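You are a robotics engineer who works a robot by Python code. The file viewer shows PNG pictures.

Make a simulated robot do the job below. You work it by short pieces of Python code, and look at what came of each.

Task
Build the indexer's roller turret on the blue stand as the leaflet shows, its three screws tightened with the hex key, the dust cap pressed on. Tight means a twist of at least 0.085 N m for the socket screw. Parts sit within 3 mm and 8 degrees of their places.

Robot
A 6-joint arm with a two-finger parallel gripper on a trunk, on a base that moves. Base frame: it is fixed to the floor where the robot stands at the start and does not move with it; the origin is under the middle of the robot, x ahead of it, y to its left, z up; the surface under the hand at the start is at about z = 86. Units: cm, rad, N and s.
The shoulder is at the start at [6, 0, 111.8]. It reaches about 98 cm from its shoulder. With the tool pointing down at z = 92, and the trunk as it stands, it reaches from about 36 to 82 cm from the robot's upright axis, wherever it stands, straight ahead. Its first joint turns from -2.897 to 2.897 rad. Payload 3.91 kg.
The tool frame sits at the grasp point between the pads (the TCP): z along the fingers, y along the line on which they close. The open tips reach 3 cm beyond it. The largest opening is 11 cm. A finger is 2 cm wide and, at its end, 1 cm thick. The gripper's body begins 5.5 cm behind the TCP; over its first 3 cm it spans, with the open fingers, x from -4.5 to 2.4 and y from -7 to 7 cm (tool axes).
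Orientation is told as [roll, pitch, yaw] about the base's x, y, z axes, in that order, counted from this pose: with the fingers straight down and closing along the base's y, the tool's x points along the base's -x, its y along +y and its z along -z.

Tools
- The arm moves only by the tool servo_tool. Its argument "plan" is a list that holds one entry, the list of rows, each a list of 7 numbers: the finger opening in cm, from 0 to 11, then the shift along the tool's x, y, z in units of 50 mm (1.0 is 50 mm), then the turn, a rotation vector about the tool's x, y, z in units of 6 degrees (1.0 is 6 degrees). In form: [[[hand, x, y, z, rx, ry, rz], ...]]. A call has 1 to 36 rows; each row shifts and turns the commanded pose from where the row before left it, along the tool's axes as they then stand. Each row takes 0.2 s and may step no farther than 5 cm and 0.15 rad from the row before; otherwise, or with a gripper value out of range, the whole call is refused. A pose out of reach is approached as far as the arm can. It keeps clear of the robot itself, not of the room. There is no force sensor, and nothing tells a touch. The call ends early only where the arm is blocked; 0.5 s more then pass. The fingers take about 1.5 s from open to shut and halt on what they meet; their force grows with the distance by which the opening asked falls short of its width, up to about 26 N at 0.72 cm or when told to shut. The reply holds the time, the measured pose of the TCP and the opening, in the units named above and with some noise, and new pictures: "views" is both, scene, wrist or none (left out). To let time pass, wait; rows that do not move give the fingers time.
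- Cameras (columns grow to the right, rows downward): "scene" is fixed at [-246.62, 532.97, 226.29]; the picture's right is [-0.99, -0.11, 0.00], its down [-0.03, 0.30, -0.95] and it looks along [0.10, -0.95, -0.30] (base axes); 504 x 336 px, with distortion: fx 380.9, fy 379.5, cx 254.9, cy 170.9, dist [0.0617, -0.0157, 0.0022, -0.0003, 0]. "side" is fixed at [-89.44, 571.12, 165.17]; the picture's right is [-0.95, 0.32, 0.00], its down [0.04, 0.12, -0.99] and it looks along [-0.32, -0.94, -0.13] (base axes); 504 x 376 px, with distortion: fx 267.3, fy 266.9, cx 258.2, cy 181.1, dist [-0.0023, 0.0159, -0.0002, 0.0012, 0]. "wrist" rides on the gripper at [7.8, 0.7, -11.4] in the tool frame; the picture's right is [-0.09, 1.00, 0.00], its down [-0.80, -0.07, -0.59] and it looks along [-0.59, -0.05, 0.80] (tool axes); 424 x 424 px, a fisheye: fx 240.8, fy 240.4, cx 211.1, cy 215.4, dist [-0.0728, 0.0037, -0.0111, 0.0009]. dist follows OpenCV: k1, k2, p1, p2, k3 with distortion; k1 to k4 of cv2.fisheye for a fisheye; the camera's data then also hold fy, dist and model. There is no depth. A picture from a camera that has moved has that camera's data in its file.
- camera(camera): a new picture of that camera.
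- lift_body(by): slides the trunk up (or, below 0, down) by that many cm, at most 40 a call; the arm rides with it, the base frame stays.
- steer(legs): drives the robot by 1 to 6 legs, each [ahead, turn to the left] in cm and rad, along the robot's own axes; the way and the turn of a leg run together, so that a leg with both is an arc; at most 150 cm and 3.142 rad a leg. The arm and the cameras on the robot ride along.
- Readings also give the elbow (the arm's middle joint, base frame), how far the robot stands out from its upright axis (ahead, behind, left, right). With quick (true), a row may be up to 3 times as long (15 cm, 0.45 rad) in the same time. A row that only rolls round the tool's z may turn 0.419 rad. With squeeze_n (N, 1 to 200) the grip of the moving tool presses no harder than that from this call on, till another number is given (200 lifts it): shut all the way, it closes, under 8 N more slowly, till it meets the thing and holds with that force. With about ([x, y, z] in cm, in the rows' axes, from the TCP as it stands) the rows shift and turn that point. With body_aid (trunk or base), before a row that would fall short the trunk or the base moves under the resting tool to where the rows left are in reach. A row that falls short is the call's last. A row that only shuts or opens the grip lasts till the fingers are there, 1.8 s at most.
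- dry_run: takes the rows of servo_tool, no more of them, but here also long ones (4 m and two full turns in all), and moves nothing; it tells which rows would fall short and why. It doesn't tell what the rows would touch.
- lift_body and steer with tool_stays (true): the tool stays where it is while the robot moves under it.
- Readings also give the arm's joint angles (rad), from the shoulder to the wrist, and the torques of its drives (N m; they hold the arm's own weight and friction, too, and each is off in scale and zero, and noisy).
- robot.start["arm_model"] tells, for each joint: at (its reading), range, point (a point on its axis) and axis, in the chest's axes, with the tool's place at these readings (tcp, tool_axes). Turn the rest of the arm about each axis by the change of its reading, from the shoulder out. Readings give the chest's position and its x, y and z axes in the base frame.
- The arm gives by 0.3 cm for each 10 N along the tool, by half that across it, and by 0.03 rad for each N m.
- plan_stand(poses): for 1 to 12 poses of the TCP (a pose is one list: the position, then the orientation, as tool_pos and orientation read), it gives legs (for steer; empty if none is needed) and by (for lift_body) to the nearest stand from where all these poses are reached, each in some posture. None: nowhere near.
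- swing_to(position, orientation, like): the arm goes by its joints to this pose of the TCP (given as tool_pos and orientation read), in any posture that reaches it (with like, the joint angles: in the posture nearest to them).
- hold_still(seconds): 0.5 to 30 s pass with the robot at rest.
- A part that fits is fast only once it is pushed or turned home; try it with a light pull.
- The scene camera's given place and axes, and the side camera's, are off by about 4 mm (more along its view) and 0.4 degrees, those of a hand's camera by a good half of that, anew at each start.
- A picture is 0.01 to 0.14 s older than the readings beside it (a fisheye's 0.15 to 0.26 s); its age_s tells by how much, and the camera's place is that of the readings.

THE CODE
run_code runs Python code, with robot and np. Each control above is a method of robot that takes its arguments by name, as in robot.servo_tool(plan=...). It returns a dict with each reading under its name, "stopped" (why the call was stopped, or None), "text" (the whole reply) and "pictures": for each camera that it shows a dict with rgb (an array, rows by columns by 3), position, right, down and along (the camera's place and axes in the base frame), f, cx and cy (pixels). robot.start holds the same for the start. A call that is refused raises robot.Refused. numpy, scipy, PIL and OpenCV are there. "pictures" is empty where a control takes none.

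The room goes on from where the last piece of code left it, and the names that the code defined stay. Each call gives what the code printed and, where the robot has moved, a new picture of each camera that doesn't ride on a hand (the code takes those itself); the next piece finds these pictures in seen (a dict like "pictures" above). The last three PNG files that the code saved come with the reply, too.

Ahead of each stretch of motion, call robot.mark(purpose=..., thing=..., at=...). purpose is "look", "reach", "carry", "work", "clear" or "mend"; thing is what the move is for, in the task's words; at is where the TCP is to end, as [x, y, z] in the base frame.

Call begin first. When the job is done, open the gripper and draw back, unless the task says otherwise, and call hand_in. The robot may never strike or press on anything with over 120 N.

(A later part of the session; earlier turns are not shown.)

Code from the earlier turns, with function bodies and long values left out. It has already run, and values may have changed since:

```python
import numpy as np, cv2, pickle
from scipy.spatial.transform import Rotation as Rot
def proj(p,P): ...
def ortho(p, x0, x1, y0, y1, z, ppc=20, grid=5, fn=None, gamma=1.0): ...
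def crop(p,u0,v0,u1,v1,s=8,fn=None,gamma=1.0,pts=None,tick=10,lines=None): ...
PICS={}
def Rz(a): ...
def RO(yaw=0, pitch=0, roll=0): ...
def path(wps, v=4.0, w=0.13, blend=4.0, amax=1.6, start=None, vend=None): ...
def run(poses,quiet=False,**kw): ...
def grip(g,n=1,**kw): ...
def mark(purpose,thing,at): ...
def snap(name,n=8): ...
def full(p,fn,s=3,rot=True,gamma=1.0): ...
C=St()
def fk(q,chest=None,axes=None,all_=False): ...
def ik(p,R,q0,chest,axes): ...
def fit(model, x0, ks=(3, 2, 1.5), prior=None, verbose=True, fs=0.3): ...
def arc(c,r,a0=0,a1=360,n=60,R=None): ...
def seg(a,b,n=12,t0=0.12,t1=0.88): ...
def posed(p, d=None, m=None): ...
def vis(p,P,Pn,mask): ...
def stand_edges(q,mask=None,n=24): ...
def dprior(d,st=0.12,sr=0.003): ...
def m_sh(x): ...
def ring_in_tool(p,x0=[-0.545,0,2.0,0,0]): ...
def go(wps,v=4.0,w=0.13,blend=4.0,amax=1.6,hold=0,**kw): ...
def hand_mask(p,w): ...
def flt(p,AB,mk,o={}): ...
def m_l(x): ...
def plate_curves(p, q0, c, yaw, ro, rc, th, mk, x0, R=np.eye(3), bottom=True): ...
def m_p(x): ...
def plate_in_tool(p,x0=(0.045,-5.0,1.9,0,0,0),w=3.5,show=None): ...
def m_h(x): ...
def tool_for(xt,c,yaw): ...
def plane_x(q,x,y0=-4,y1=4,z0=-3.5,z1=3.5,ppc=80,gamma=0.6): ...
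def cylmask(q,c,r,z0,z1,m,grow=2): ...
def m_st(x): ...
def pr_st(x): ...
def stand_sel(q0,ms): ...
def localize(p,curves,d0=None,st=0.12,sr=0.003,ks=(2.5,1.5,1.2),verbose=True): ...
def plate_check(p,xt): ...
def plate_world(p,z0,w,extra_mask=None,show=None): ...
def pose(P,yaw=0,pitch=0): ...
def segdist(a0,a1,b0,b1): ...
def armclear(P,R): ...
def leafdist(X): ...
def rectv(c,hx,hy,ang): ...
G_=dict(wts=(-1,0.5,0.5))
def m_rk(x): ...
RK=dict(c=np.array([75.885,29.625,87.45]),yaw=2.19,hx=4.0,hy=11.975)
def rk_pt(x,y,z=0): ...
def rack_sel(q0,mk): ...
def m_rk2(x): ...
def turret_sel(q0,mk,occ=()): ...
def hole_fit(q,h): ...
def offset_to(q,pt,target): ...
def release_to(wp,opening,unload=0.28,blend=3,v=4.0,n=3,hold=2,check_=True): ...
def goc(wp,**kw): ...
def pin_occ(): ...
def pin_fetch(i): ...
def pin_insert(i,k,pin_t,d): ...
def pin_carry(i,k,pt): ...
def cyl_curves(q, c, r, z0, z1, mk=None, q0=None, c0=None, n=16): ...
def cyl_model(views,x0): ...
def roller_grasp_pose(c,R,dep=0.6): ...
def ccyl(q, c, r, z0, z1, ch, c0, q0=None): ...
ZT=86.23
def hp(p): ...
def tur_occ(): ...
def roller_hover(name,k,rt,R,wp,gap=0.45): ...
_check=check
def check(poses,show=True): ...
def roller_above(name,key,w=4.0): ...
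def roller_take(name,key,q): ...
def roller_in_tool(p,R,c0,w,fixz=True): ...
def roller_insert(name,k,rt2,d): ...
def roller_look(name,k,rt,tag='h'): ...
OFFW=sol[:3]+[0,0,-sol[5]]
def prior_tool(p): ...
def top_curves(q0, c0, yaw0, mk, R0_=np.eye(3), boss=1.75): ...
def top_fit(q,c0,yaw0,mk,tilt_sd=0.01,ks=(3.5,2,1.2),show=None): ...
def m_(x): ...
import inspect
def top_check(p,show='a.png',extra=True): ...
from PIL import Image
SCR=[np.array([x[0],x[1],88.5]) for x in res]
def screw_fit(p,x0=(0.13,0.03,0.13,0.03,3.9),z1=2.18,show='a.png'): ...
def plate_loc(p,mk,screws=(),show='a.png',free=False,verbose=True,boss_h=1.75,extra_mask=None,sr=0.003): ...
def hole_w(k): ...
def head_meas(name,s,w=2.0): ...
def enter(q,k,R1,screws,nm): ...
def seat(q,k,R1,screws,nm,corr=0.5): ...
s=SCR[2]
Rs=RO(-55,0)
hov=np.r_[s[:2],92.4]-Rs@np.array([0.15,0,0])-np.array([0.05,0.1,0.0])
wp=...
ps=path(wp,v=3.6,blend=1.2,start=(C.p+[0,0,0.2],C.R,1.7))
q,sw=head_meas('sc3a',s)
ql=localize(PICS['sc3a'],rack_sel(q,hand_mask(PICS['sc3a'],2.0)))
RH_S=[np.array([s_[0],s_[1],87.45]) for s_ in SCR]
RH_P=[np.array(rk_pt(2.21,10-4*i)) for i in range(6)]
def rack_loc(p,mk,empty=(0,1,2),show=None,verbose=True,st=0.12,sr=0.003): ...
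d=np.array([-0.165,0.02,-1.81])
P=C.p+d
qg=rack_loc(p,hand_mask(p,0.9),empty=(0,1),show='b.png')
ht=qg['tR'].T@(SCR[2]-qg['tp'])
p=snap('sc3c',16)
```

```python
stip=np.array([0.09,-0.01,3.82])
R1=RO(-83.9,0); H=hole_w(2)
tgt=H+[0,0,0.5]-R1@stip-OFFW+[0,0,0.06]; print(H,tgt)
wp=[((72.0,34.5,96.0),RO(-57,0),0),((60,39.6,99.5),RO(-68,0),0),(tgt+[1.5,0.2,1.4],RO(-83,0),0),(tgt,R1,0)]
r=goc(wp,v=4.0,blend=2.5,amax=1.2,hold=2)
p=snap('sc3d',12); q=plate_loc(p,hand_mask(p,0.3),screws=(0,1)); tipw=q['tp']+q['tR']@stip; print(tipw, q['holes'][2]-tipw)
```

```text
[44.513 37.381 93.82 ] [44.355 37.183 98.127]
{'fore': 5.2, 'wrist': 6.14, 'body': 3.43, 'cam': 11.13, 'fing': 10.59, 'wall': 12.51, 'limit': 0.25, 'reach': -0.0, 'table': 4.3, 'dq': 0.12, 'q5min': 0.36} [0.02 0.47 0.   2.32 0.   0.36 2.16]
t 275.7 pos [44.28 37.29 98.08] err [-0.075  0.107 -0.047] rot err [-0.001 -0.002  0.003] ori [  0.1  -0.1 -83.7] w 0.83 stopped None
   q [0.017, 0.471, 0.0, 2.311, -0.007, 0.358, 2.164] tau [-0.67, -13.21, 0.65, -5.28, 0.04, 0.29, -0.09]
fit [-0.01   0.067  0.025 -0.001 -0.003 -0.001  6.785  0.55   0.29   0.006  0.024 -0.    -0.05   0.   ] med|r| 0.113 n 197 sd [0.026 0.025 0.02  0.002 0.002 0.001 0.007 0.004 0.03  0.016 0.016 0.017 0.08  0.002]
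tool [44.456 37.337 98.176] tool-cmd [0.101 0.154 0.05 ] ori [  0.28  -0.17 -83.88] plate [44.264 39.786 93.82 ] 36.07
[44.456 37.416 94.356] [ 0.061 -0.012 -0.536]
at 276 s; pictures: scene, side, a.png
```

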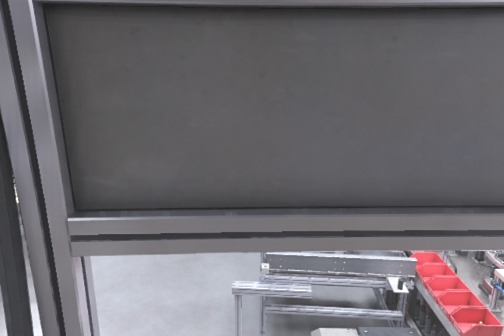

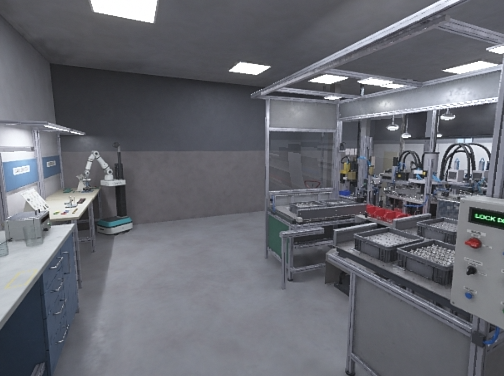

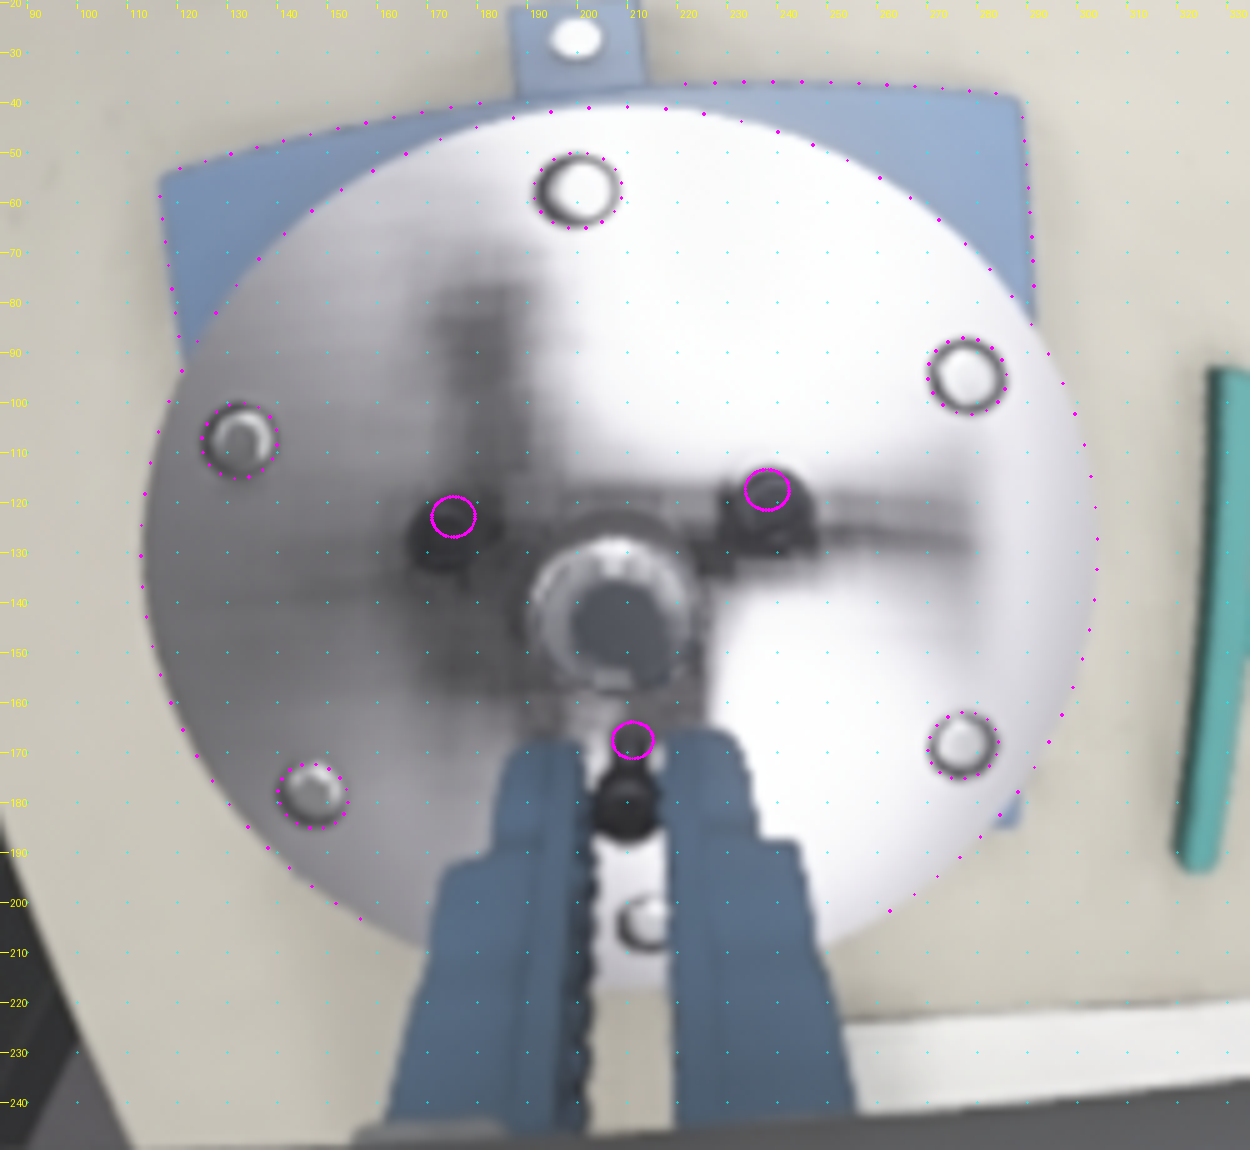

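```python
q['holes'][2]=q['holes'][2]-[0.02,0,0]
off0=(q['tp']-C.p)[2]
q=enter(q,2,R1,(0,1),'sc3e')
if (q['tp']-C.p)[2]-off0<0.1:
    q=seat(q,2,R1,(0,1),'sc3f')
```

```text
t 276.9 pos [44.38 37.4  97.34] err [-0.016  0.229  0.049] rot err [-0.001 -0.004  0.003] ori [  0.2  -0.1 -83.7] w 0.83 stopped None
   q [0.017, 0.492, 0.0, 2.309, -0.009, 0.339, 2.166] tau [-1.29, -13.67, 0.04, -4.85, 0.05, 0.08, -0.03]
fit [ 0.093  0.114  0.033 -0.002 -0.002 -0.001  6.781  0.55   0.29   0.018  0.042  0.001 -0.03   0.   ] med|r| 0.118 n 193 sd [0.029 0.027 0.02  0.002 0.002 0.001 0.008 0.004 0.03  0.019 0.018 0.017 0.073 0.002]
tool [44.584 37.421 97.401] tool-cmd [0.188 0.249 0.111] ori [  0.23  -0.26 -83.84] plate [44.276 39.804 93.821] 36.09
[44.581 37.494 93.581] [-0.051 -0.071  0.241] give 0.061
t 278.2 pos [44.41 37.39 96.71] err [0.04  0.254 0.11 ] rot err [-0.003 -0.004  0.002] ori [  0.2  -0.2 -83.8] w 0.83 stopped None
   q [0.017, 0.506, 0.0, 2.309, -0.014, 0.326, 2.169] tau [-2.56, -11.56, 0.65, -4.89, 0.11, -0.06, -0.06]
fit [ 0.082  0.047  0.17  -0.003 -0.003 -0.001  6.784  0.549  0.29   0.011  0.036 -0.001 -0.041  0.   ] med|r| 0.117 n 192 sd [0.025 0.025 0.02  0.002 0.002 0.001 0.007 0.003 0.03  0.016 0.018 0.017 0.075 0.002]
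tool [44.543 37.298 96.913] tool-cmd [0.172 0.163 0.314] ori [  0.24  -0.3  -83.91] plate [44.269 39.798 93.819] 36.08
[44.541 37.368 93.093] [-0.019  0.048  0.727] give 0.203
at 278 s; pictures: scene, side, a.png
```

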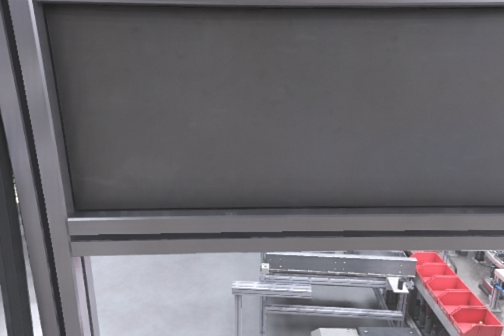

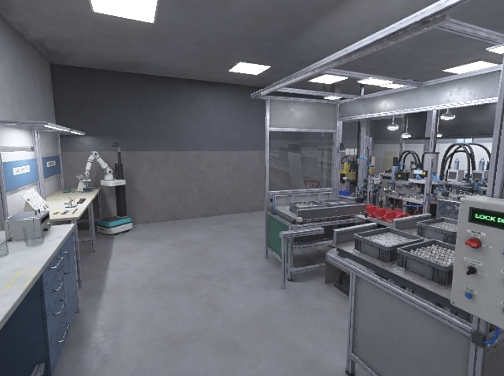

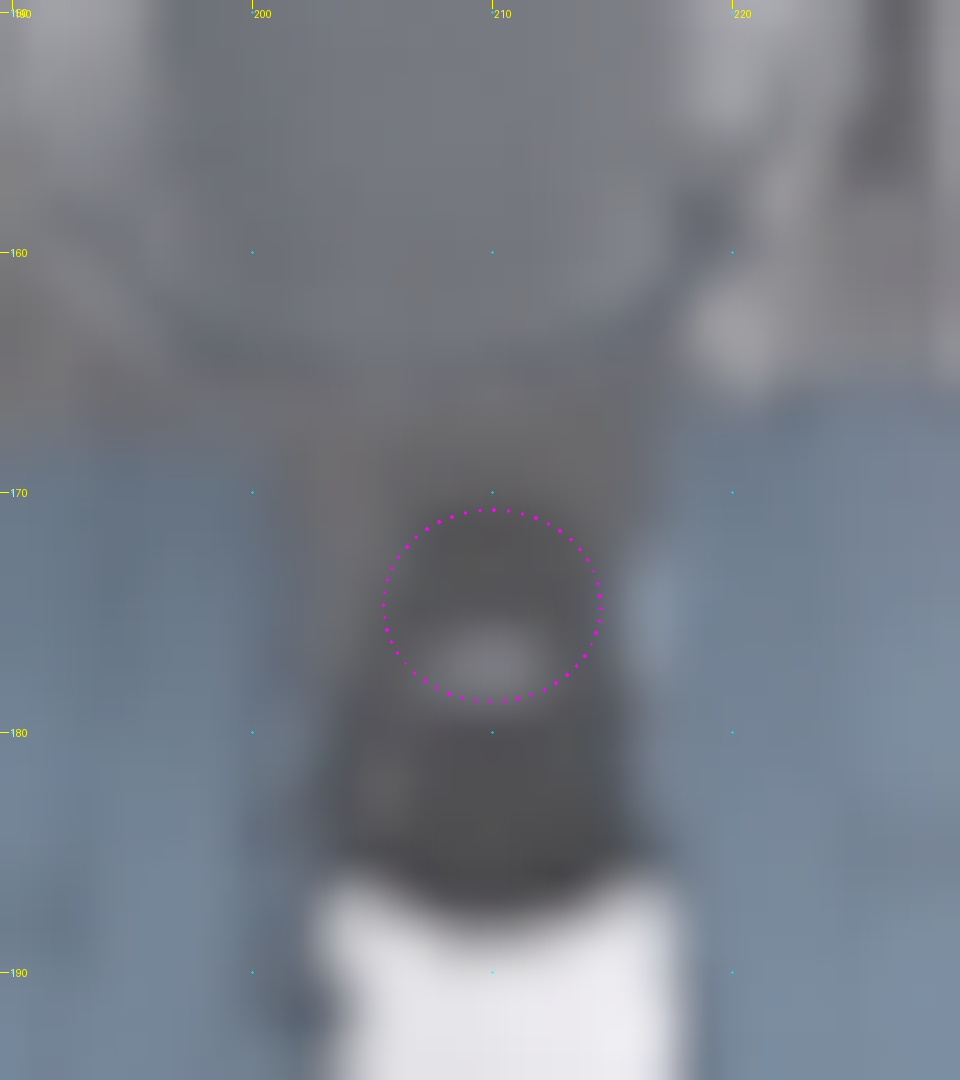

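```python
kp=np.array([[86,12,86.45],[86.7,21.4,86.45],[89.5,11.8,86.45]])
cand=[]
for nm,p_ in PICS.items():
    try: q_=posed(p_)
    except Exception as e: continue
    mk_=hand_mask(p_,3.0); ok=vis(q_,kp,None,mk_); dd=np.linalg.norm(kp-q_['position'],axis=1)
    if ok.any() and dd.min()<28: cand.append((nm,ok,dd.round(0),q_['position'].round(0)))
for c_ in cand: print(c_)
```

```text
('pin1a', array([ True, False,  True]), array([32., 27., 34.]), array([ 71.,  36., 103.]))
('pin1b', array([ True, False,  True]), array([33., 27., 34.]), array([ 71.,  36., 103.]))
('pin2a', array([ True, False,  True]), array([30., 25., 32.]), array([ 71.,  32., 102.]))
('pin2b', array([ True, False, False]), array([30., 25., 32.]), array([ 71.,  32., 103.]))
('pin3a', array([ True, False, False]), array([27., 23., 29.]), array([ 71.,  28., 103.]))
('pin3b', array([ True, False, False]), array([27., 23., 29.]), array([ 71.,  28., 103.]))
('pin4a', array([ True, False, False]), array([25., 23., 27.]), array([ 71.,  24., 103.]))
('pin4b', array([ True, False, False]), array([25., 23., 27.]), array([ 71.,  24., 103.]))
('rb_a', array([False,  True,  True]), array([29., 23., 30.]), array([ 80.,  35., 103.]))
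('roller 2g', array([False,  True, False]), array([28., 21., 29.]), array([ 80.,  35., 101.]))
('rc_a', array([False,  True, False]), array([23., 24., 25.]), array([ 71.,  14., 103.]))
('roller 3g', array([False,  True, False]), array([21., 23., 24.]), array([ 70.,  14., 101.]))
('tp1', array([ True,  True,  True]), array([23., 28., 24.]), array([ 80.,   3., 107.]))
('tp2', array([ True, False,  True]), array([20., 26., 21.]), array([ 80.,   2., 103.]))
('tp3', array([ True, False,  True]), array([21., 26., 22.]), array([ 80.,   3., 104.]))
('tp4', array([ True, False,  True]), array([21., 26., 22.]), array([ 80.,   2., 104.]))
at 278 s; pictures: none, as the robot has not moved
```

```python
ims=[]
for nm in ['tp1','tp2','rb_a','rc_a','pin4a']:
    q_=posed(PICS[nm]); im=ortho(q_,83,92,9,24,86.45,ppc=30,grid=1,gamma=0.7)
    ims.append(np.array(im))
print([i.shape for i in ims])
Image.fromarray(np.vstack([np.hstack(ims[:3]),np.hstack(ims[3:]+[ims[0]*0])])).save('a.png')
q_=posed(PICS['tp1']); uv=proj(q_,kp); print(uv)
crop(q_,int(uv[:,0].min())-15,int(uv[:,1].min())-15,min(423,int(uv[:,0].max())+15),int(uv[:,1].max())+15,10,'b.png',gamma=0.6)
```

```text
[(270, 450, 3), (270, 450, 3), (270, 450, 3), (270, 450, 3), (270, 450, 3)]
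[[335.608  92.016]
 [395.666  80.069]
 [345.19  124.776]]
at 278 s; pictures: a.png, b.png
```

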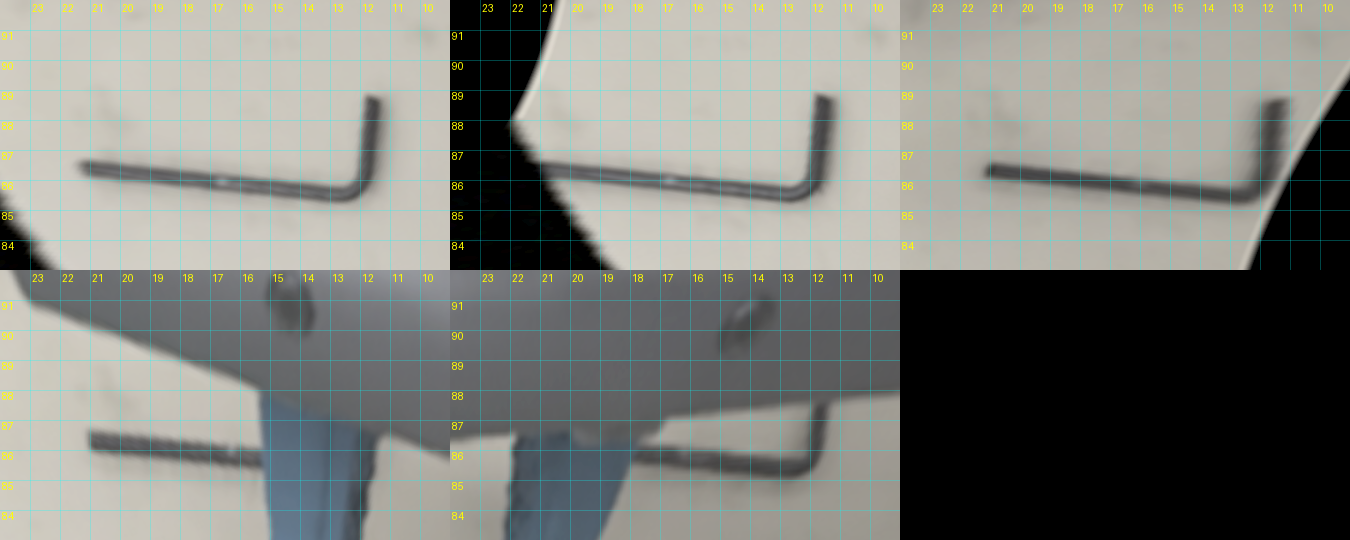

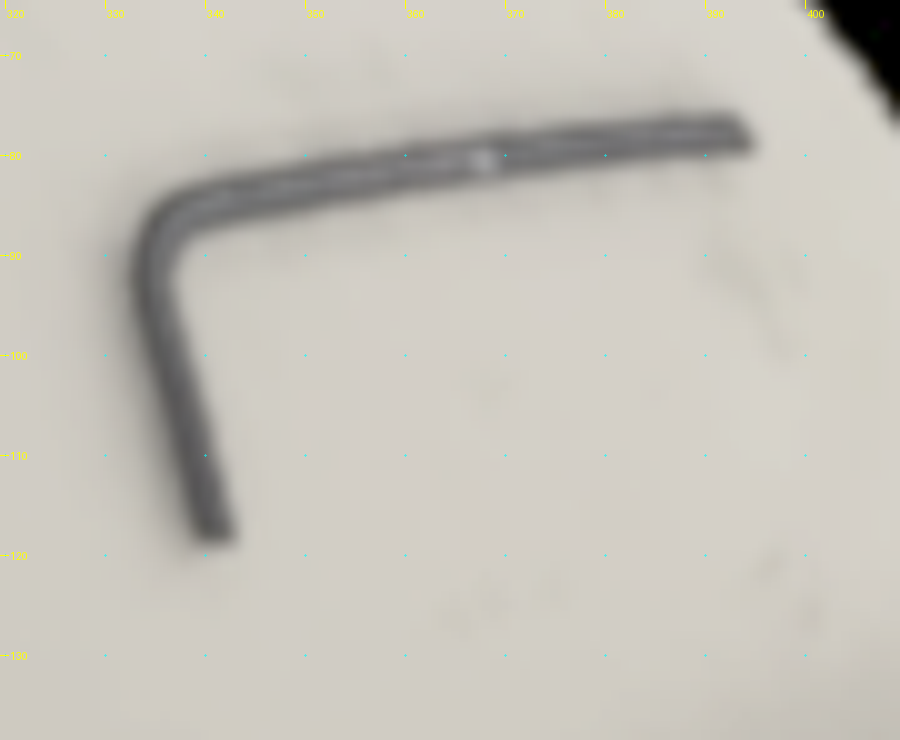

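```python
KEY=dict(L=9.3,S=3.4,r=0.225,rb=0.75)
def key_pts(K0,u,s,L=None,S=None):
    L=L or KEY['L']; S=S or KEY['S']; rb=KEY['rb']
    a_=[K0+u*t for t in np.linspace(L,rb,30)]+[K0+rb*(u+s)-rb*(s*np.cos(t)+u*np.sin(t)) for t in np.linspace(0,np.pi/2,8)[1:-1]]+[K0+s*t for t in np.linspace(rb,S,10)]
    return np.array(a_)
def key_curves(q,K0,u,s,L=None,S=None,r=None,ends=True):
    # silhouette lines of both arms, and the far rim of each end face
    L=L or KEY['L']; S=S or KEY['S']; r=r or KEY['r']; cam=q['position']; out=[]
    for d,t0,t1,n in ((u,1.0,L-0.35,26),(s,1.0,S-0.35,8)):
        e=np.cross(d,K0-cam); e/=np.linalg.norm(e)
        for sg in (-1,1): out.append(seg(K0+d*t0+sg*r*e,K0+d*t1+sg*r*e,n,0,1))
    if ends:
        for d,t in ((u,L),(s,S)):
            E=K0+d*t; v=E-cam; e=np.cross(d,v); e/=np.linalg.norm(e); f=np.cross(e,d)  # f: across the arm, along the view
            sg=-np.sign(v@d)*np.sign(f@v)
            P_=E+sg*f*r*0.9
            out.append(seg(P_-0.3*r*e,P_+0.3*r*e,4,0,1))
    return out
def key_model(views,fn,x0,ends=True):
    sel=[[vis(q,A,B,mk) for A,B in key_curves(q,*fn(x0),ends=ends)] for q,mk in views]
    def m(x):
        out=[]
        for (q,mk),s_ in zip(views,sel):
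            out+=[(q,A[ok],B[ok],dict(thr=4)) for (A,B),ok in zip(key_curves(q,*fn(x),ends=ends),s_) if ok.any()]
        return out
    return m
def flat(x):
    t=np.radians(x[2]); u=np.array([np.cos(t),np.sin(t),0]); s=np.array([u[1],-u[0],0])
    return np.array([x[0],x[1],86.43]),u,s,x[3],x[4],x[5]
for nm in ['tp1','tp2','rb_a']:
    q_=posed(PICS[nm]); x0=np.array([85.37,11.85,84,9.3,3.4,0.225]); m=key_model([(q_,hand_mask(PICS[nm],3))],flat,x0); print(nm,end=' '); x=fit(m,x0,ks=(3,2,1.2),prior=lambda x:0.01*(x-x0))
K0=np.array([85.37,11.85,86.43]); uK=np.array([np.cos(np.radians(84)),np.sin(np.radians(84)),0])
Rk=RO(-96,-45); corner=np.array([-1,0,2.83])
Pk=np.r_[(K0+3.0*uK)[:2],ZT]-Rk@corner-OFFW; print(Pk,Rk.round(2))
wp=[(C.p+[0,0,3.0],C.R,1.7),((58,39.8,99.6),RO(-88,0),2.0),((74,37,98),RO(-94,-3),2.0),((84,25,95),RO(-96,-25),2.0),(Pk+[0,0,2.2],Rk,2.0),(Pk,Rk,2.0)]
ps=path(wp,v=4,blend=3); check(ps); print(len(ps))
Ri=RO(-96,45); ktip=Rk.T@(K0+9.3*uK-Pk-OFFW); print(ktip)
Pi=np.r_[RH_S[0][:2],86.75]-Ri@ktip-OFFW; print(Pi)
wp2=[(Pk+[0,1,5],RO(-96,-42),0),((80,30,99),RO(-96,5),0),(Pi+[0,0,2],Ri,0),(Pi,Ri,0)]
ps2=path(wp2,v=4,blend=3,start=(Pk,Rk,0)); check(ps+ps2); print(len(ps2))
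R2=RO(-6,-12); P2=np.array([75.2,39.3,95.3])
wp3=[(Pi+[0,3,1.5],Ri,4),(P2+[0,5,6],RO(-50,15),4),(P2+[1,0,5],R2,4),(P2,R2,4)]
ps3=path(wp3,v=4,blend=3,start=(Pi,Ri,4)); check(ps+ps2+ps3); print(len(ps3))
```

```text
tp1 fit [85.413 11.901 83.958  9.275  3.298  0.261] med|r| 0.066 n 82 sd [0.01  0.014 0.116 0.038 0.02  0.005]
tp2 fit [85.425 11.888 84.021  9.312  3.313  0.261] med|r| 0.034 n 69 sd [ 0.01   0.012  0.13  29.435  0.017  0.004]
rb_a fit [85.344 11.845 83.908  9.177  3.275  0.235] med|r| 0.039 n 78 sd [0.012 0.028 0.122 0.034 0.026 0.004]
[85.37  13.438 88.865] [[ 0.07  0.99  0.07]
 [ 0.7  -0.1   0.7 ]
 [ 0.71  0.   -0.71]]
{'fore': 0.1, 'wrist': 6.75, 'body': 6.22, 'cam': 12.81, 'fing': 10.58, 'wall': 4.14, 'limit': 0.25, 'reach': -0.0, 'table': -0.07, 'dq': 0.16, 'q5min': 0.34} [0.91 1.31 0.   0.97 0.88 1.15 0.97]
19
[ 3.596 -0.     7.143]
[73.436 41.906 94.271]
{'fore': 0.1, 'wrist': 6.75, 'body': 6.22, 'cam': 12.81, 'fing': 10.58, 'wall': 4.14, 'limit': 0.25, 'reach': -0.0, 'table': -0.07, 'dq': 0.18, 'q5min': 0.34} [ 0.08  1.34  0.    0.74 -0.55  1.64  2.43]
16
{'fore': 0.1, 'wrist': 6.75, 'body': 6.22, 'cam': 12.81, 'fing': 10.58, 'wall': 4.14, 'limit': 0.25, 'reach': -0.0, 'table': -0.07, 'dq': 0.18, 'q5min': 0.34} [0.33 1.08 0.   1.11 0.11 1.14 0.43]
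19
at 278 s; pictures: none, as the robot has not moved
```

```python
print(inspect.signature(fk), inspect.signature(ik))
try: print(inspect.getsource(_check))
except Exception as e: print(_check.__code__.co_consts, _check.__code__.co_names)
am=robot.start['arm_model']; print(am)
for th in (0,20,25,30,35,40,45):
  for gd in (3.0,4.5):
    Rk=RO(-96,-th); Pk=np.r_[(K0+gd*uK)[:2],ZT]-Rk@corner-OFFW
    wp=[(C.p+[0,0,3.0],C.R,1.7),((58,39.8,99.6),RO(-88,0),2.0),((74,37,98),RO(-94,-3),2.0),((84,25,95),RO(-96,-th/2),2.0),(Pk+[0,0,2.2],Rk,2.0),(Pk,Rk,2.0)]
    print(th,gd,end=' '); check(path(wp,v=4,blend=3))
print({k:v for k,v in C.r.items() if k not in('pictures','text')})
```

```text
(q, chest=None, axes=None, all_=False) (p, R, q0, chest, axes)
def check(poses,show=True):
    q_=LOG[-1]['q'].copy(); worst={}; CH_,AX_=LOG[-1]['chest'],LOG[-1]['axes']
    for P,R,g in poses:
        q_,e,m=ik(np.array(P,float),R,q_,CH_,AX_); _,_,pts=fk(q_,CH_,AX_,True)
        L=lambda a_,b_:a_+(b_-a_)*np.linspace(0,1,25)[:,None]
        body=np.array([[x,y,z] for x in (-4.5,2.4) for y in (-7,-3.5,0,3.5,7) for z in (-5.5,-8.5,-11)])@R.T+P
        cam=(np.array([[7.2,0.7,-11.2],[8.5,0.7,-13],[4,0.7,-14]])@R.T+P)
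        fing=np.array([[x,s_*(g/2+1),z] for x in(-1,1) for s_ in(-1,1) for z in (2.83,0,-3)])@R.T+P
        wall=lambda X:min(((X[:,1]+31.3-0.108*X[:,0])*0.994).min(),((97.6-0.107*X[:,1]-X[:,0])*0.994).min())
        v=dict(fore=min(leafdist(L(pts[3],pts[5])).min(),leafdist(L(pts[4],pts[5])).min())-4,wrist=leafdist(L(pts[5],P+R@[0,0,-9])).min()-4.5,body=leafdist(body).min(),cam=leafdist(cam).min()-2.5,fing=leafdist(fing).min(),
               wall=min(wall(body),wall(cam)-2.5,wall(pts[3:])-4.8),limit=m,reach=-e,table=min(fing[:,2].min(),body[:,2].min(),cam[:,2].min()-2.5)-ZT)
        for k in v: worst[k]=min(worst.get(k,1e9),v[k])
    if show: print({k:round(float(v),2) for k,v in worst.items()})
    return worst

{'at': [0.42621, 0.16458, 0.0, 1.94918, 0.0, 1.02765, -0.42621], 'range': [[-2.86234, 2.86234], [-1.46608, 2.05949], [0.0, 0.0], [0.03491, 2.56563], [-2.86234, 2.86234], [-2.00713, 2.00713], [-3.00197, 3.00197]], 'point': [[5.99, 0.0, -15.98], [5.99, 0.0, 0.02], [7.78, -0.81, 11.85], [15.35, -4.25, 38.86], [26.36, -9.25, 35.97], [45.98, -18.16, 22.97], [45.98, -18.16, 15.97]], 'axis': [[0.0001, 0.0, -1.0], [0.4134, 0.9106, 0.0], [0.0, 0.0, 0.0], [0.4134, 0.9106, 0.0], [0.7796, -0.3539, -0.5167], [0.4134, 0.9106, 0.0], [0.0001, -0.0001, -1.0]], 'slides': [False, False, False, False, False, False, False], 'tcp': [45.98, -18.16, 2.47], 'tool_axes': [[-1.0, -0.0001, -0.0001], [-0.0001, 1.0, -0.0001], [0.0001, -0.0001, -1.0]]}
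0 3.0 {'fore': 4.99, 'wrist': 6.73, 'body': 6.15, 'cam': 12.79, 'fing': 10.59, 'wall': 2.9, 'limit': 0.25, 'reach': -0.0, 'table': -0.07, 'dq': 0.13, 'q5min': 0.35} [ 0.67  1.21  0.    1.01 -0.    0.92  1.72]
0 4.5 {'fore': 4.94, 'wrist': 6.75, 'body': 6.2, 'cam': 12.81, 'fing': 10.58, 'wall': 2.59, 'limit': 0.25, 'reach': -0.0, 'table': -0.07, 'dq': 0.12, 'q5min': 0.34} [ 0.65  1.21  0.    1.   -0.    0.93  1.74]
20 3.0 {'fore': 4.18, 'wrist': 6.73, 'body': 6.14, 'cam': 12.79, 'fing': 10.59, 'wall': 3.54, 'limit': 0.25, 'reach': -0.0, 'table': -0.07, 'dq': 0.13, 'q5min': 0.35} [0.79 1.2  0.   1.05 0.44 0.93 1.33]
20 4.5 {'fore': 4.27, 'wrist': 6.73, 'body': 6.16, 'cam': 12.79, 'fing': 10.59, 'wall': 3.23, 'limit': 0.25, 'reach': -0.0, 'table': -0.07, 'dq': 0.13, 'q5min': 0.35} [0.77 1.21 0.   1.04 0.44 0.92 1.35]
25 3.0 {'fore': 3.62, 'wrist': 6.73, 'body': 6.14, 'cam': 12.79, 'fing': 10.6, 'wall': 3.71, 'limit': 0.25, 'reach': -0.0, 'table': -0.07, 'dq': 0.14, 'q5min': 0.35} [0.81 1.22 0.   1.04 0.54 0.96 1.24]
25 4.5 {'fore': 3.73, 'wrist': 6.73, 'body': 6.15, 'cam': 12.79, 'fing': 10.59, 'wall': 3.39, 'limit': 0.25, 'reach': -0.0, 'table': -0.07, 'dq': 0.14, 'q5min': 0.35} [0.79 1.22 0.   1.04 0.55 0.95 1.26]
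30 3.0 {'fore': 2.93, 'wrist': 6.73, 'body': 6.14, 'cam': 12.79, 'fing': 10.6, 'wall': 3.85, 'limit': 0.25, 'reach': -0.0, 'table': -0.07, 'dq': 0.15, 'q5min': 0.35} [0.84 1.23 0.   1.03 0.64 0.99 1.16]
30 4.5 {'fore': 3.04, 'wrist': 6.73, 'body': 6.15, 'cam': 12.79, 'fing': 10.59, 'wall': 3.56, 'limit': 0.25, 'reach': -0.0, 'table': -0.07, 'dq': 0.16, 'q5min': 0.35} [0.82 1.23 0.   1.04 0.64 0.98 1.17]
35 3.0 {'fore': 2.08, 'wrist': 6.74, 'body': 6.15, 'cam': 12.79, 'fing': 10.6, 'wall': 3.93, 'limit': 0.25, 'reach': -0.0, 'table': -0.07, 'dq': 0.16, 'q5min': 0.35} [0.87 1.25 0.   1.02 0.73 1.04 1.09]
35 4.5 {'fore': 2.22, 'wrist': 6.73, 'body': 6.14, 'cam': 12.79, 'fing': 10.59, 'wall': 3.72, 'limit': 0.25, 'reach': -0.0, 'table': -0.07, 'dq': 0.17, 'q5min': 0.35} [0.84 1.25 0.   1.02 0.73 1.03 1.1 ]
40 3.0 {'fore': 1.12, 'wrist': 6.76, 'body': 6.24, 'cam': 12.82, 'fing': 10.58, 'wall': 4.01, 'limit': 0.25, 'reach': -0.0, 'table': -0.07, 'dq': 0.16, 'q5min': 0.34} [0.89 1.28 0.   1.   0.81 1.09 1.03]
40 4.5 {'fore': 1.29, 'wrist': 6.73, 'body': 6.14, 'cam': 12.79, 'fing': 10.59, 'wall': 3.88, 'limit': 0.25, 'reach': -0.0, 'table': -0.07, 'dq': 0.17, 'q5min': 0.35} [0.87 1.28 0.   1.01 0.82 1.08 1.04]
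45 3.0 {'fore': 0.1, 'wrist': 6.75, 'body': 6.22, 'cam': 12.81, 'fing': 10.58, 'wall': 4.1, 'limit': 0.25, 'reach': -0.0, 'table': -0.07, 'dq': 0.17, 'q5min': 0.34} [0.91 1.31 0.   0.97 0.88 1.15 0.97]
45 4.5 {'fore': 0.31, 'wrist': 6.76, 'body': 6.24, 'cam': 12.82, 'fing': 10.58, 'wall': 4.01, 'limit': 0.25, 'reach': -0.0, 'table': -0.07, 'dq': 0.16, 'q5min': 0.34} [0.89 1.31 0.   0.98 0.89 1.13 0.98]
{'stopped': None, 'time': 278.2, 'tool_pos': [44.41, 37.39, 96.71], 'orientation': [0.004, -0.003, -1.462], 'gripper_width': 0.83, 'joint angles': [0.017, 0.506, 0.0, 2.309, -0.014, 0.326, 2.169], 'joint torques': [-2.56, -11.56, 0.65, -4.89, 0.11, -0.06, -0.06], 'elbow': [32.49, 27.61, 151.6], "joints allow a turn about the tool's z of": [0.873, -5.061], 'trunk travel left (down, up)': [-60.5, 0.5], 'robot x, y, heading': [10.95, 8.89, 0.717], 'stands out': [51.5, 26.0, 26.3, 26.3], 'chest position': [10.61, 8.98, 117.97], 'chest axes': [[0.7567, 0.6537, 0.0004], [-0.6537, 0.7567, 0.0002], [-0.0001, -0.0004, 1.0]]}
at 278 s; pictures: none, as the robot has not moved
```

```python
KEY.update(L=9.25,S=3.3)
K0=np.array([85.39,11.88,86.43]); uK=np.array([np.cos(np.radians(84)),np.sin(np.radians(84)),0])
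Rk=RO(-96,-30); Pk=np.r_[(K0+2.6*uK)[:2],ZT]-Rk@corner-np.array([0.1,0.25,0.05]); print(Pk)
wp=[(C.p+[0,0,2.6],C.R,1.7),((58,39.8,99.6),RO(-88,0),1.8),((74,37,98),RO(-94,-3),1.8),((83.5,25,95),RO(-96,-18),1.8),(Pk+[0,0.6,3.0],RO(-96,-29),1.8),(Pk+[0,0,1.8],Rk,1.8)]
ps=path(wp,v=4,blend=2.2,start=(C.p+[0,0,0.25],C.R,1.7)); print(np.array([p_[0] for p_ in ps]).round(1)[:4])
mark('reach','hex key',Pk)
r=release_to(wp,1.7,unload=0.25,blend=2.2,v=4,hold=3)
p=snap('k1',16); full(p,'now.png')
```

```text
[85.504 13.67  89.131]
[[44.4 37.1 97.9]
 [45.6 37.4 99.2]
 [49.2 38.1 99.3]
 [53.  38.8 99.5]]
{'fore': 4.0, 'wrist': 6.73, 'body': 6.14, 'cam': 12.79, 'fing': 10.62, 'wall': 3.81, 'limit': 0.25, 'reach': -0.0, 'table': 1.75, 'dq': 0.13, 'q5min': 0.35} [0.85 1.2  0.   1.04 0.63 1.01 1.17]
t 283.1 pos [85.56 13.92 90.89] err [ 0.056  0.25  -0.041] rot err [-0.005  0.     0.005] ori [  0.   29.7 -95.7] w 1.77 stopped None
   q [0.843, 1.206, 0.0, 1.035, 0.621, 1.016, 1.175] tau [-1.14, -24.0, 0.31, -9.03, 0.31, 0.29, -0.04]
at 283 s; pictures: scene, side, now.png
```

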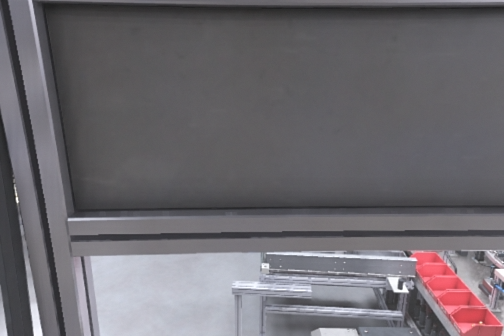

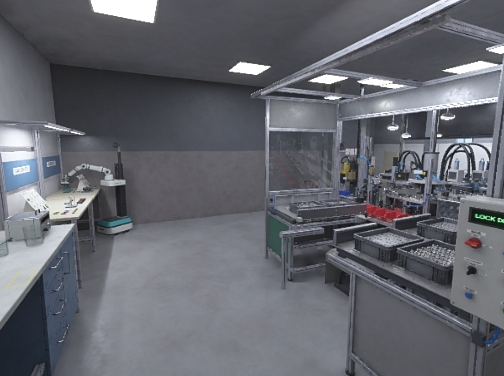

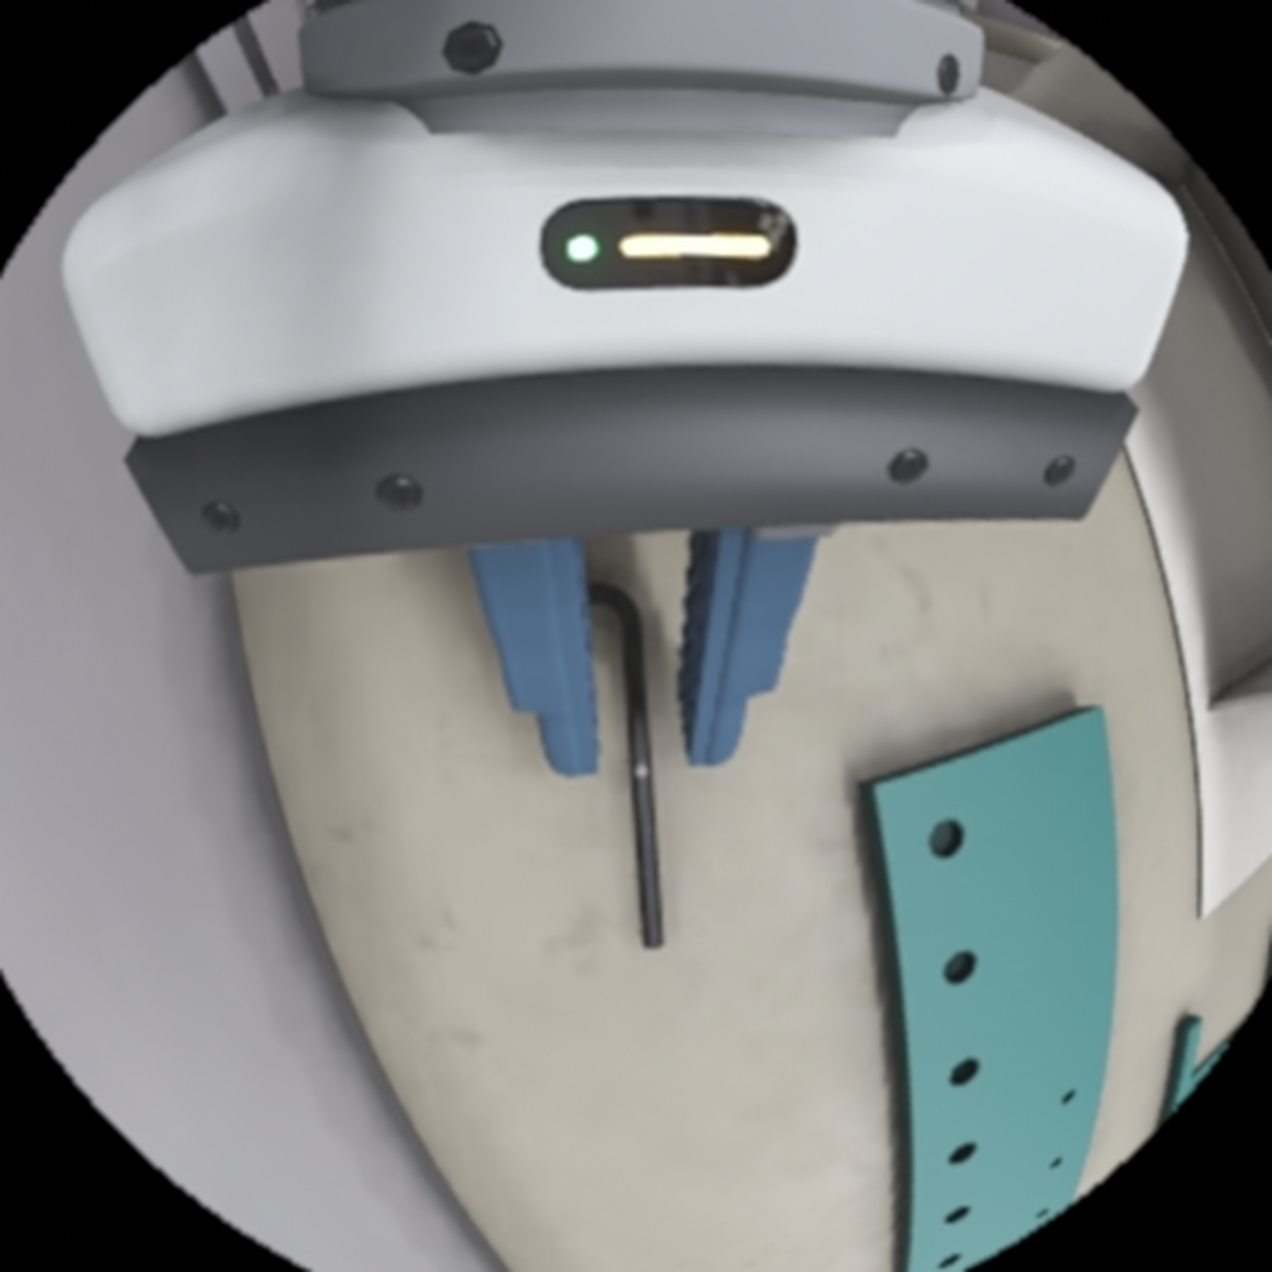

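```python
p=PICS['k1']; mk=hand_mask(p,1.8)
qk=rack_loc(p,mk,show=None); print(qk['tp']-C.p, np.degrees(Rot.from_matrix(qk['tR']@C.R.T).as_rotvec()))
def key_flat_fit(q,mk,x0,show='a.png'):
    K_,u_,s_,*_=flat(x0)
    sel=[vis(q,A,B,mk) for A,B in key_curves(q,*flat(x0))]
    rb=KEY['rb']
    def m(x):
        K_,u_,s_,L_,S_,r_=flat(x)
        out=[(q,A[ok],B[ok],dict(thr=4)) for (A,B),ok in zip(key_curves(q,*flat(x)),sel) if ok.any()]
        cc=K_+x[6]*(u_+s_)
        for sg in (-1,1):
            A,B=arc(cc,x[6]+sg*r_,x[2]+90+5,x[2]+180-8,10); out.append((q,A,B,dict(thr=4)))
        return out
    x=fit(m,x0,ks=(3,2,1.2),prior=lambda x:0.02*(x-x0))
    if show: crop(q,170,95,250,240,8,show,gamma=0.6,pts=np.concatenate([m_[1] for m_ in m(x)]))
    return x
xk=key_flat_fit(qk,mk,np.array([85.39,11.88,84,9.25,3.3,0.24,0.75]))
Kc,u_,s_,*_=flat(xk)
print('corner in tool',qk['tR'].T@(Kc-qk['tp']),'u in tool',qk['tR'].T@u_)
print('low corner world',qk['tp']+qk['tR']@corner)
def taus(n=12):
    T=[];W=[]
    for i in range(n):
        r=robot.camera(camera='wrist')
        if 'joint torques' not in r: return None
        T.append(r['joint torques']); W.append(r['gripper_width'])
    return np.mean(T,0).round(2),np.std(T,0).round(2),np.mean(W)
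print(taus())
```

```text
fit [ 0.103  0.127 -0.174 -0.003  0.01   0.002] med|r| 0.17 n 155 sd [0.026 0.021 0.094 0.002 0.004 0.002]
[ 0.24   0.258 -0.148] [-0.405  0.609  0.263]
fit [85.399 11.865 83.882  9.078  3.3    0.266  0.78 ] med|r| 0.081 n 83 sd [ 0.01   0.02   0.099  0.024 15.     0.003  0.052]
corner in tool [-3.962 -0.095  2.759] u in tool [0.87  0.007 0.493]
low corner world [85.768 14.453 87.827]
None
at 283 s; pictures: a.png
```

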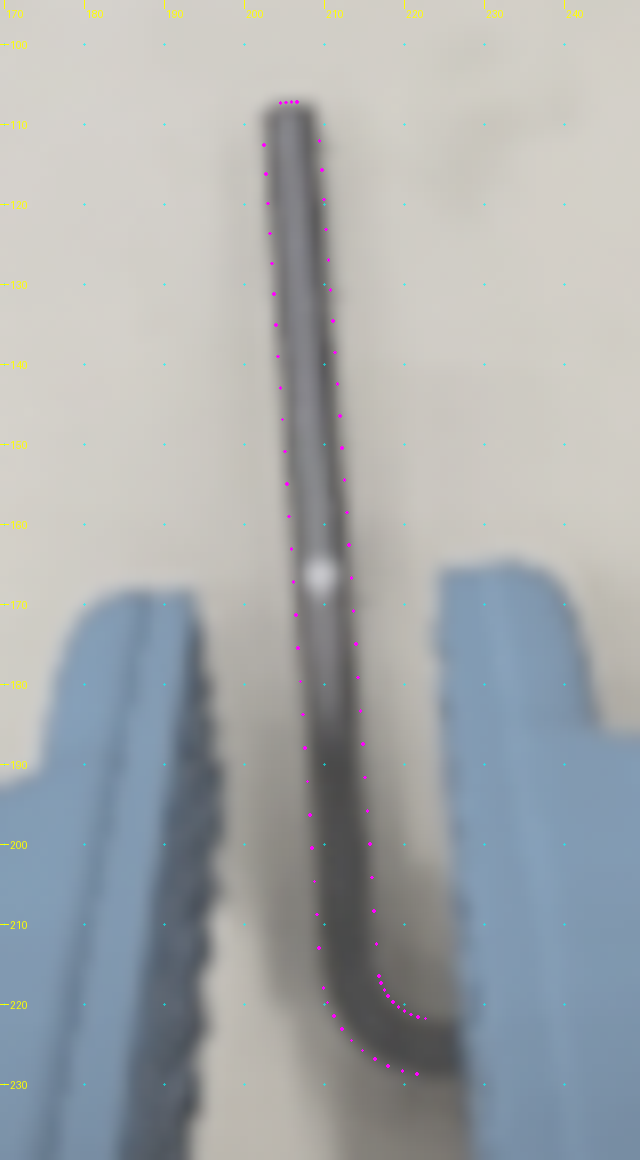

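```python
def key_loc(p,w,d0=None):
    q0=posed(p); mk=hand_mask(p,w); qq=rack_loc(p,mk,verbose=False)
    cur=list(qq['curves'])+[(A[ok],B[ok],dict(thr=4)) for A,B in key_curves(q0,*flat(xk)) for ok in [vis(q0,A,B,mk)] if ok.any()]
    return localize(p,cur,d0=qq['d'],ks=(2,1.2,1.0))
qk1=key_loc(PICS['k1'],1.8); print(qk1['tp']-C.p, posed(PICS['k1'])['tp']-C.p)
Rk=Rz(np.radians(-0.3))@C.R
lat=qk['tR'].T@(Kc+2.6*u_-qk['tp']); print(lat)
P=C.p+C.R[:,1]*lat[1]+[0,0,-1.5]
r=run([(C.p+(P-C.p)*f,Rk,g) for f,g in ((0.35,1.5),(0.7,1.3),(0.92,1.2),(1,1.2),(1,1.2),(1,1.2))])
p=snap('k2',16); qk2=key_loc(p,1.2); print(qk2['tp']-C.p, posed(p)['tp']-C.p, 'low corner',qk2['tp']+qk2['tR']@corner)
print('key in tool',qk2['tR'].T@(Kc+2.6*u_-qk2['tp']),qk2['tR'].T@u_)
crop(qk2,170,95,250,240,8,'a.png',gamma=0.6)
```

```text
fit [ 0.104  0.128 -0.177 -0.003  0.011  0.002] med|r| 0.162 n 217 sd [0.012 0.016 0.031 0.001 0.003 0.001]
[ 0.241  0.26  -0.151] [0.137 0.131 0.026]
[-1.7   -0.078  4.04 ]
t 284.4 pos [85.49 13.97 89.52] err [0.063 0.292 0.089] rot err [-0.005  0.001 -0.   ] ori [  0.   29.7 -96.3] w 1.24 stopped None
   q [0.843, 1.227, 0.0, 1.031, 0.63, 0.995, 1.168] tau [-0.81, -24.01, 0.51, -9.83, 0.4, 0.48, -0.07]
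fit [ 0.094  0.142 -0.186 -0.002  0.01   0.   ] med|r| 0.147 n 207 sd [0.008 0.014 0.027 0.001 0.002 0.001]
[ 0.215  0.276 -0.126] [0.121 0.134 0.059] low corner [85.67  14.479 86.349]
key in tool [-0.985  0.008  2.746] [ 0.87  -0.003  0.493]
at 284 s; pictures: scene, side, a.png
```

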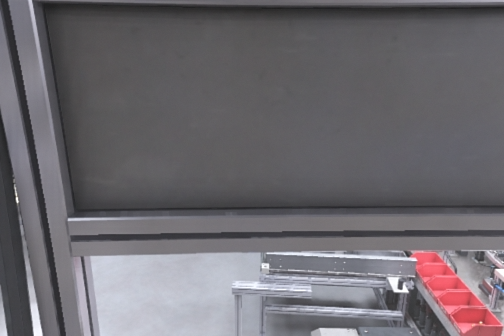

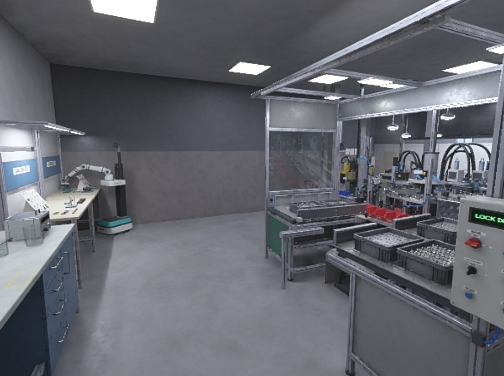

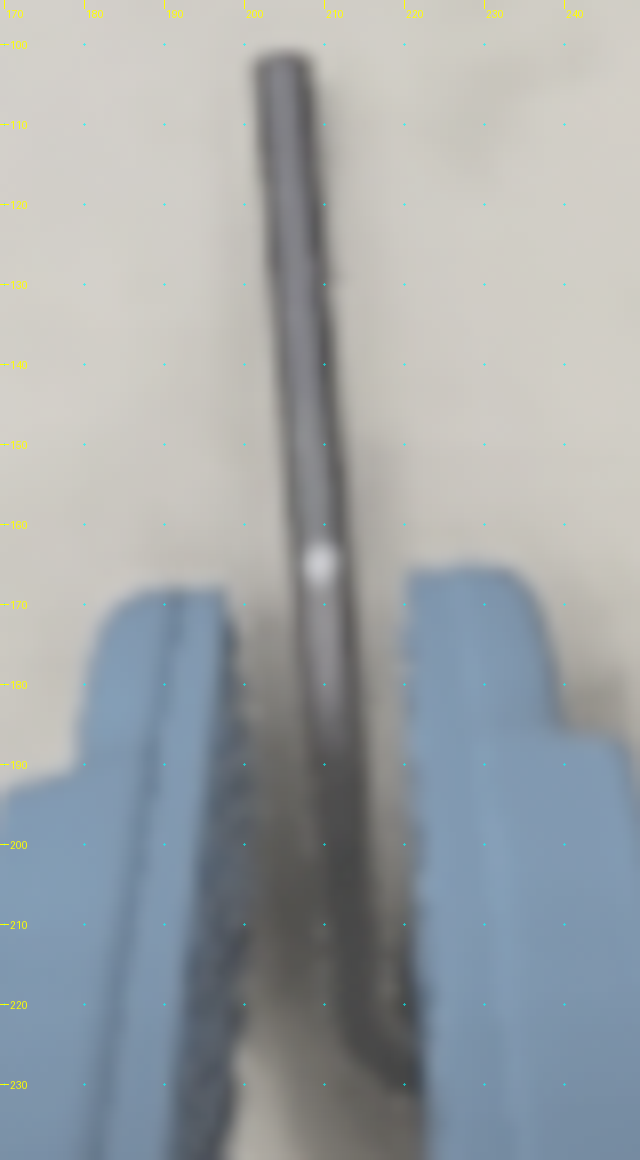

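```python
P=C.p.copy()
r=run([(P+[0,0,z],Rk,1.2) for z in (-0.15,-0.26,-0.3,-0.3,-0.3)])
p=snap('k3',16); qk3=key_loc(p,1.2); print(qk3['tp']-C.p, posed(p)['tp']-C.p, 'low corner',qk3['tp']+qk3['tR']@corner)
print('key in tool',qk3['tR'].T@(Kc+2.6*u_-qk3['tp']),qk3['tR'].T@u_)
```

```text
t 285.5 pos [85.44 14.03 89.3 ] err [0.013 0.352 0.169] rot err [-0.005  0.001 -0.   ] ori [  0.   29.7 -96.3] w 1.24 stopped None
   q [0.843, 1.232, 0.0, 1.028, 0.632, 0.995, 1.168] tau [-1.0, -23.76, 0.68, -9.15, 0.33, 0.45, -0.07]
fit [ 0.109  0.137 -0.15  -0.003  0.01   0.   ] med|r| 0.17 n 207 sd [0.009 0.014 0.027 0.002 0.002 0.001]
[ 0.241  0.292 -0.019] [0.132 0.155 0.131] low corner [85.697 14.492 86.157]
key in tool [-0.904 -0.019  2.57 ] [ 0.87  -0.003  0.492]
at 286 s; pictures: scene, side
```

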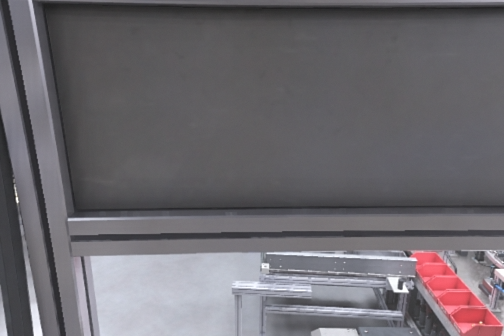

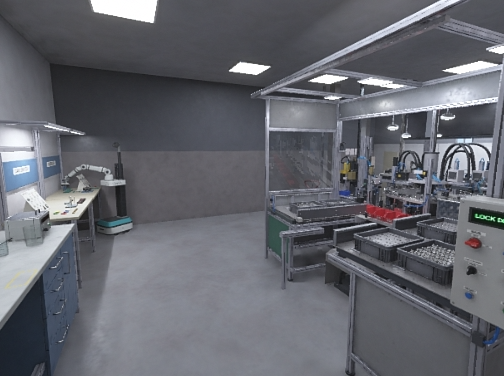

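```python
P=C.p.copy()
r=run([(P+[0,0,z],Rk,1.2) for z in (-0.1,-0.1,-0.1)])
p=snap('k4',16); qk4=key_loc(p,1.2); print(qk4['tp']-C.p, posed(p)['tp']-C.p, 'low corner',qk4['tp']+qk4['tR']@corner)
print('key in tool',qk4['tR'].T@(Kc+2.6*u_-qk4['tp']),qk4['tR'].T@u_)
```

```text
t 286.2 pos [85.53 13.97 89.25] err [0.103 0.292 0.219] rot err [-0.005  0.001 -0.   ] ori [  0.   29.7 -96.3] w 1.24 stopped None
   q [0.843, 1.234, 0.0, 1.026, 0.632, 0.993, 1.168] tau [-1.39, -23.94, 0.13, -9.07, 0.38, 0.34, -0.03]
fit [ 0.135  0.138 -0.192 -0.004  0.009  0.001] med|r| 0.138 n 206 sd [0.008 0.013 0.026 0.001 0.002 0.001]
[ 0.266  0.31  -0.056] [0.131 0.172 0.136] low corner [85.722 14.51  86.019]
key in tool [-0.855 -0.043  2.441] [ 0.87  -0.002  0.492]
at 286 s; pictures: scene, side
```

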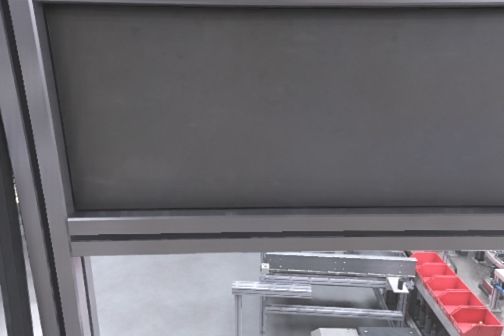

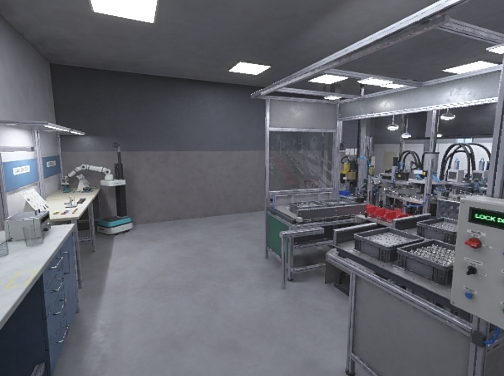

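```python
P=C.p.copy()-C.R[:,1]*0.03
r=run([(P+[0,0,z],Rk,1.2) for z in (-0.12,-0.2,-0.2,-0.2)])
p=snap('k5',16); qk5=key_loc(p,1.2); print(qk5['tp']-C.p, posed(p)['tp']-C.p, 'low corner',qk5['tp']+qk5['tR']@corner)
print('key in tool',qk5['tR'].T@(Kc+2.6*u_-qk5['tp']),qk5['tR'].T@u_)
crop(qk5,170,95,250,240,8,'a.png',gamma=0.6)
```

```text
t 287.1 pos [85.49 13.96 89.21] err [0.093 0.279 0.379] rot err [-0.005 -0.001 -0.001] ori [  0.1  29.7 -96.3] w 1.25 stopped None
   q [0.843, 1.234, 0.0, 1.03, 0.635, 0.991, 1.164] tau [-0.85, -21.77, 0.5, -8.12, 0.02, 0.51, -0.08]
fit [ 0.103  0.119 -0.085 -0.002  0.009  0.001] med|r| 0.154 n 184 sd [0.008 0.014 0.026 0.002 0.002 0.001]
[0.235 0.296 0.12 ] [0.132 0.176 0.205] low corner [85.669 14.507 85.997]
key in tool [-0.834  0.009  2.426] [ 0.869 -0.003  0.495]
at 287 s; pictures: scene, side, a.png
```

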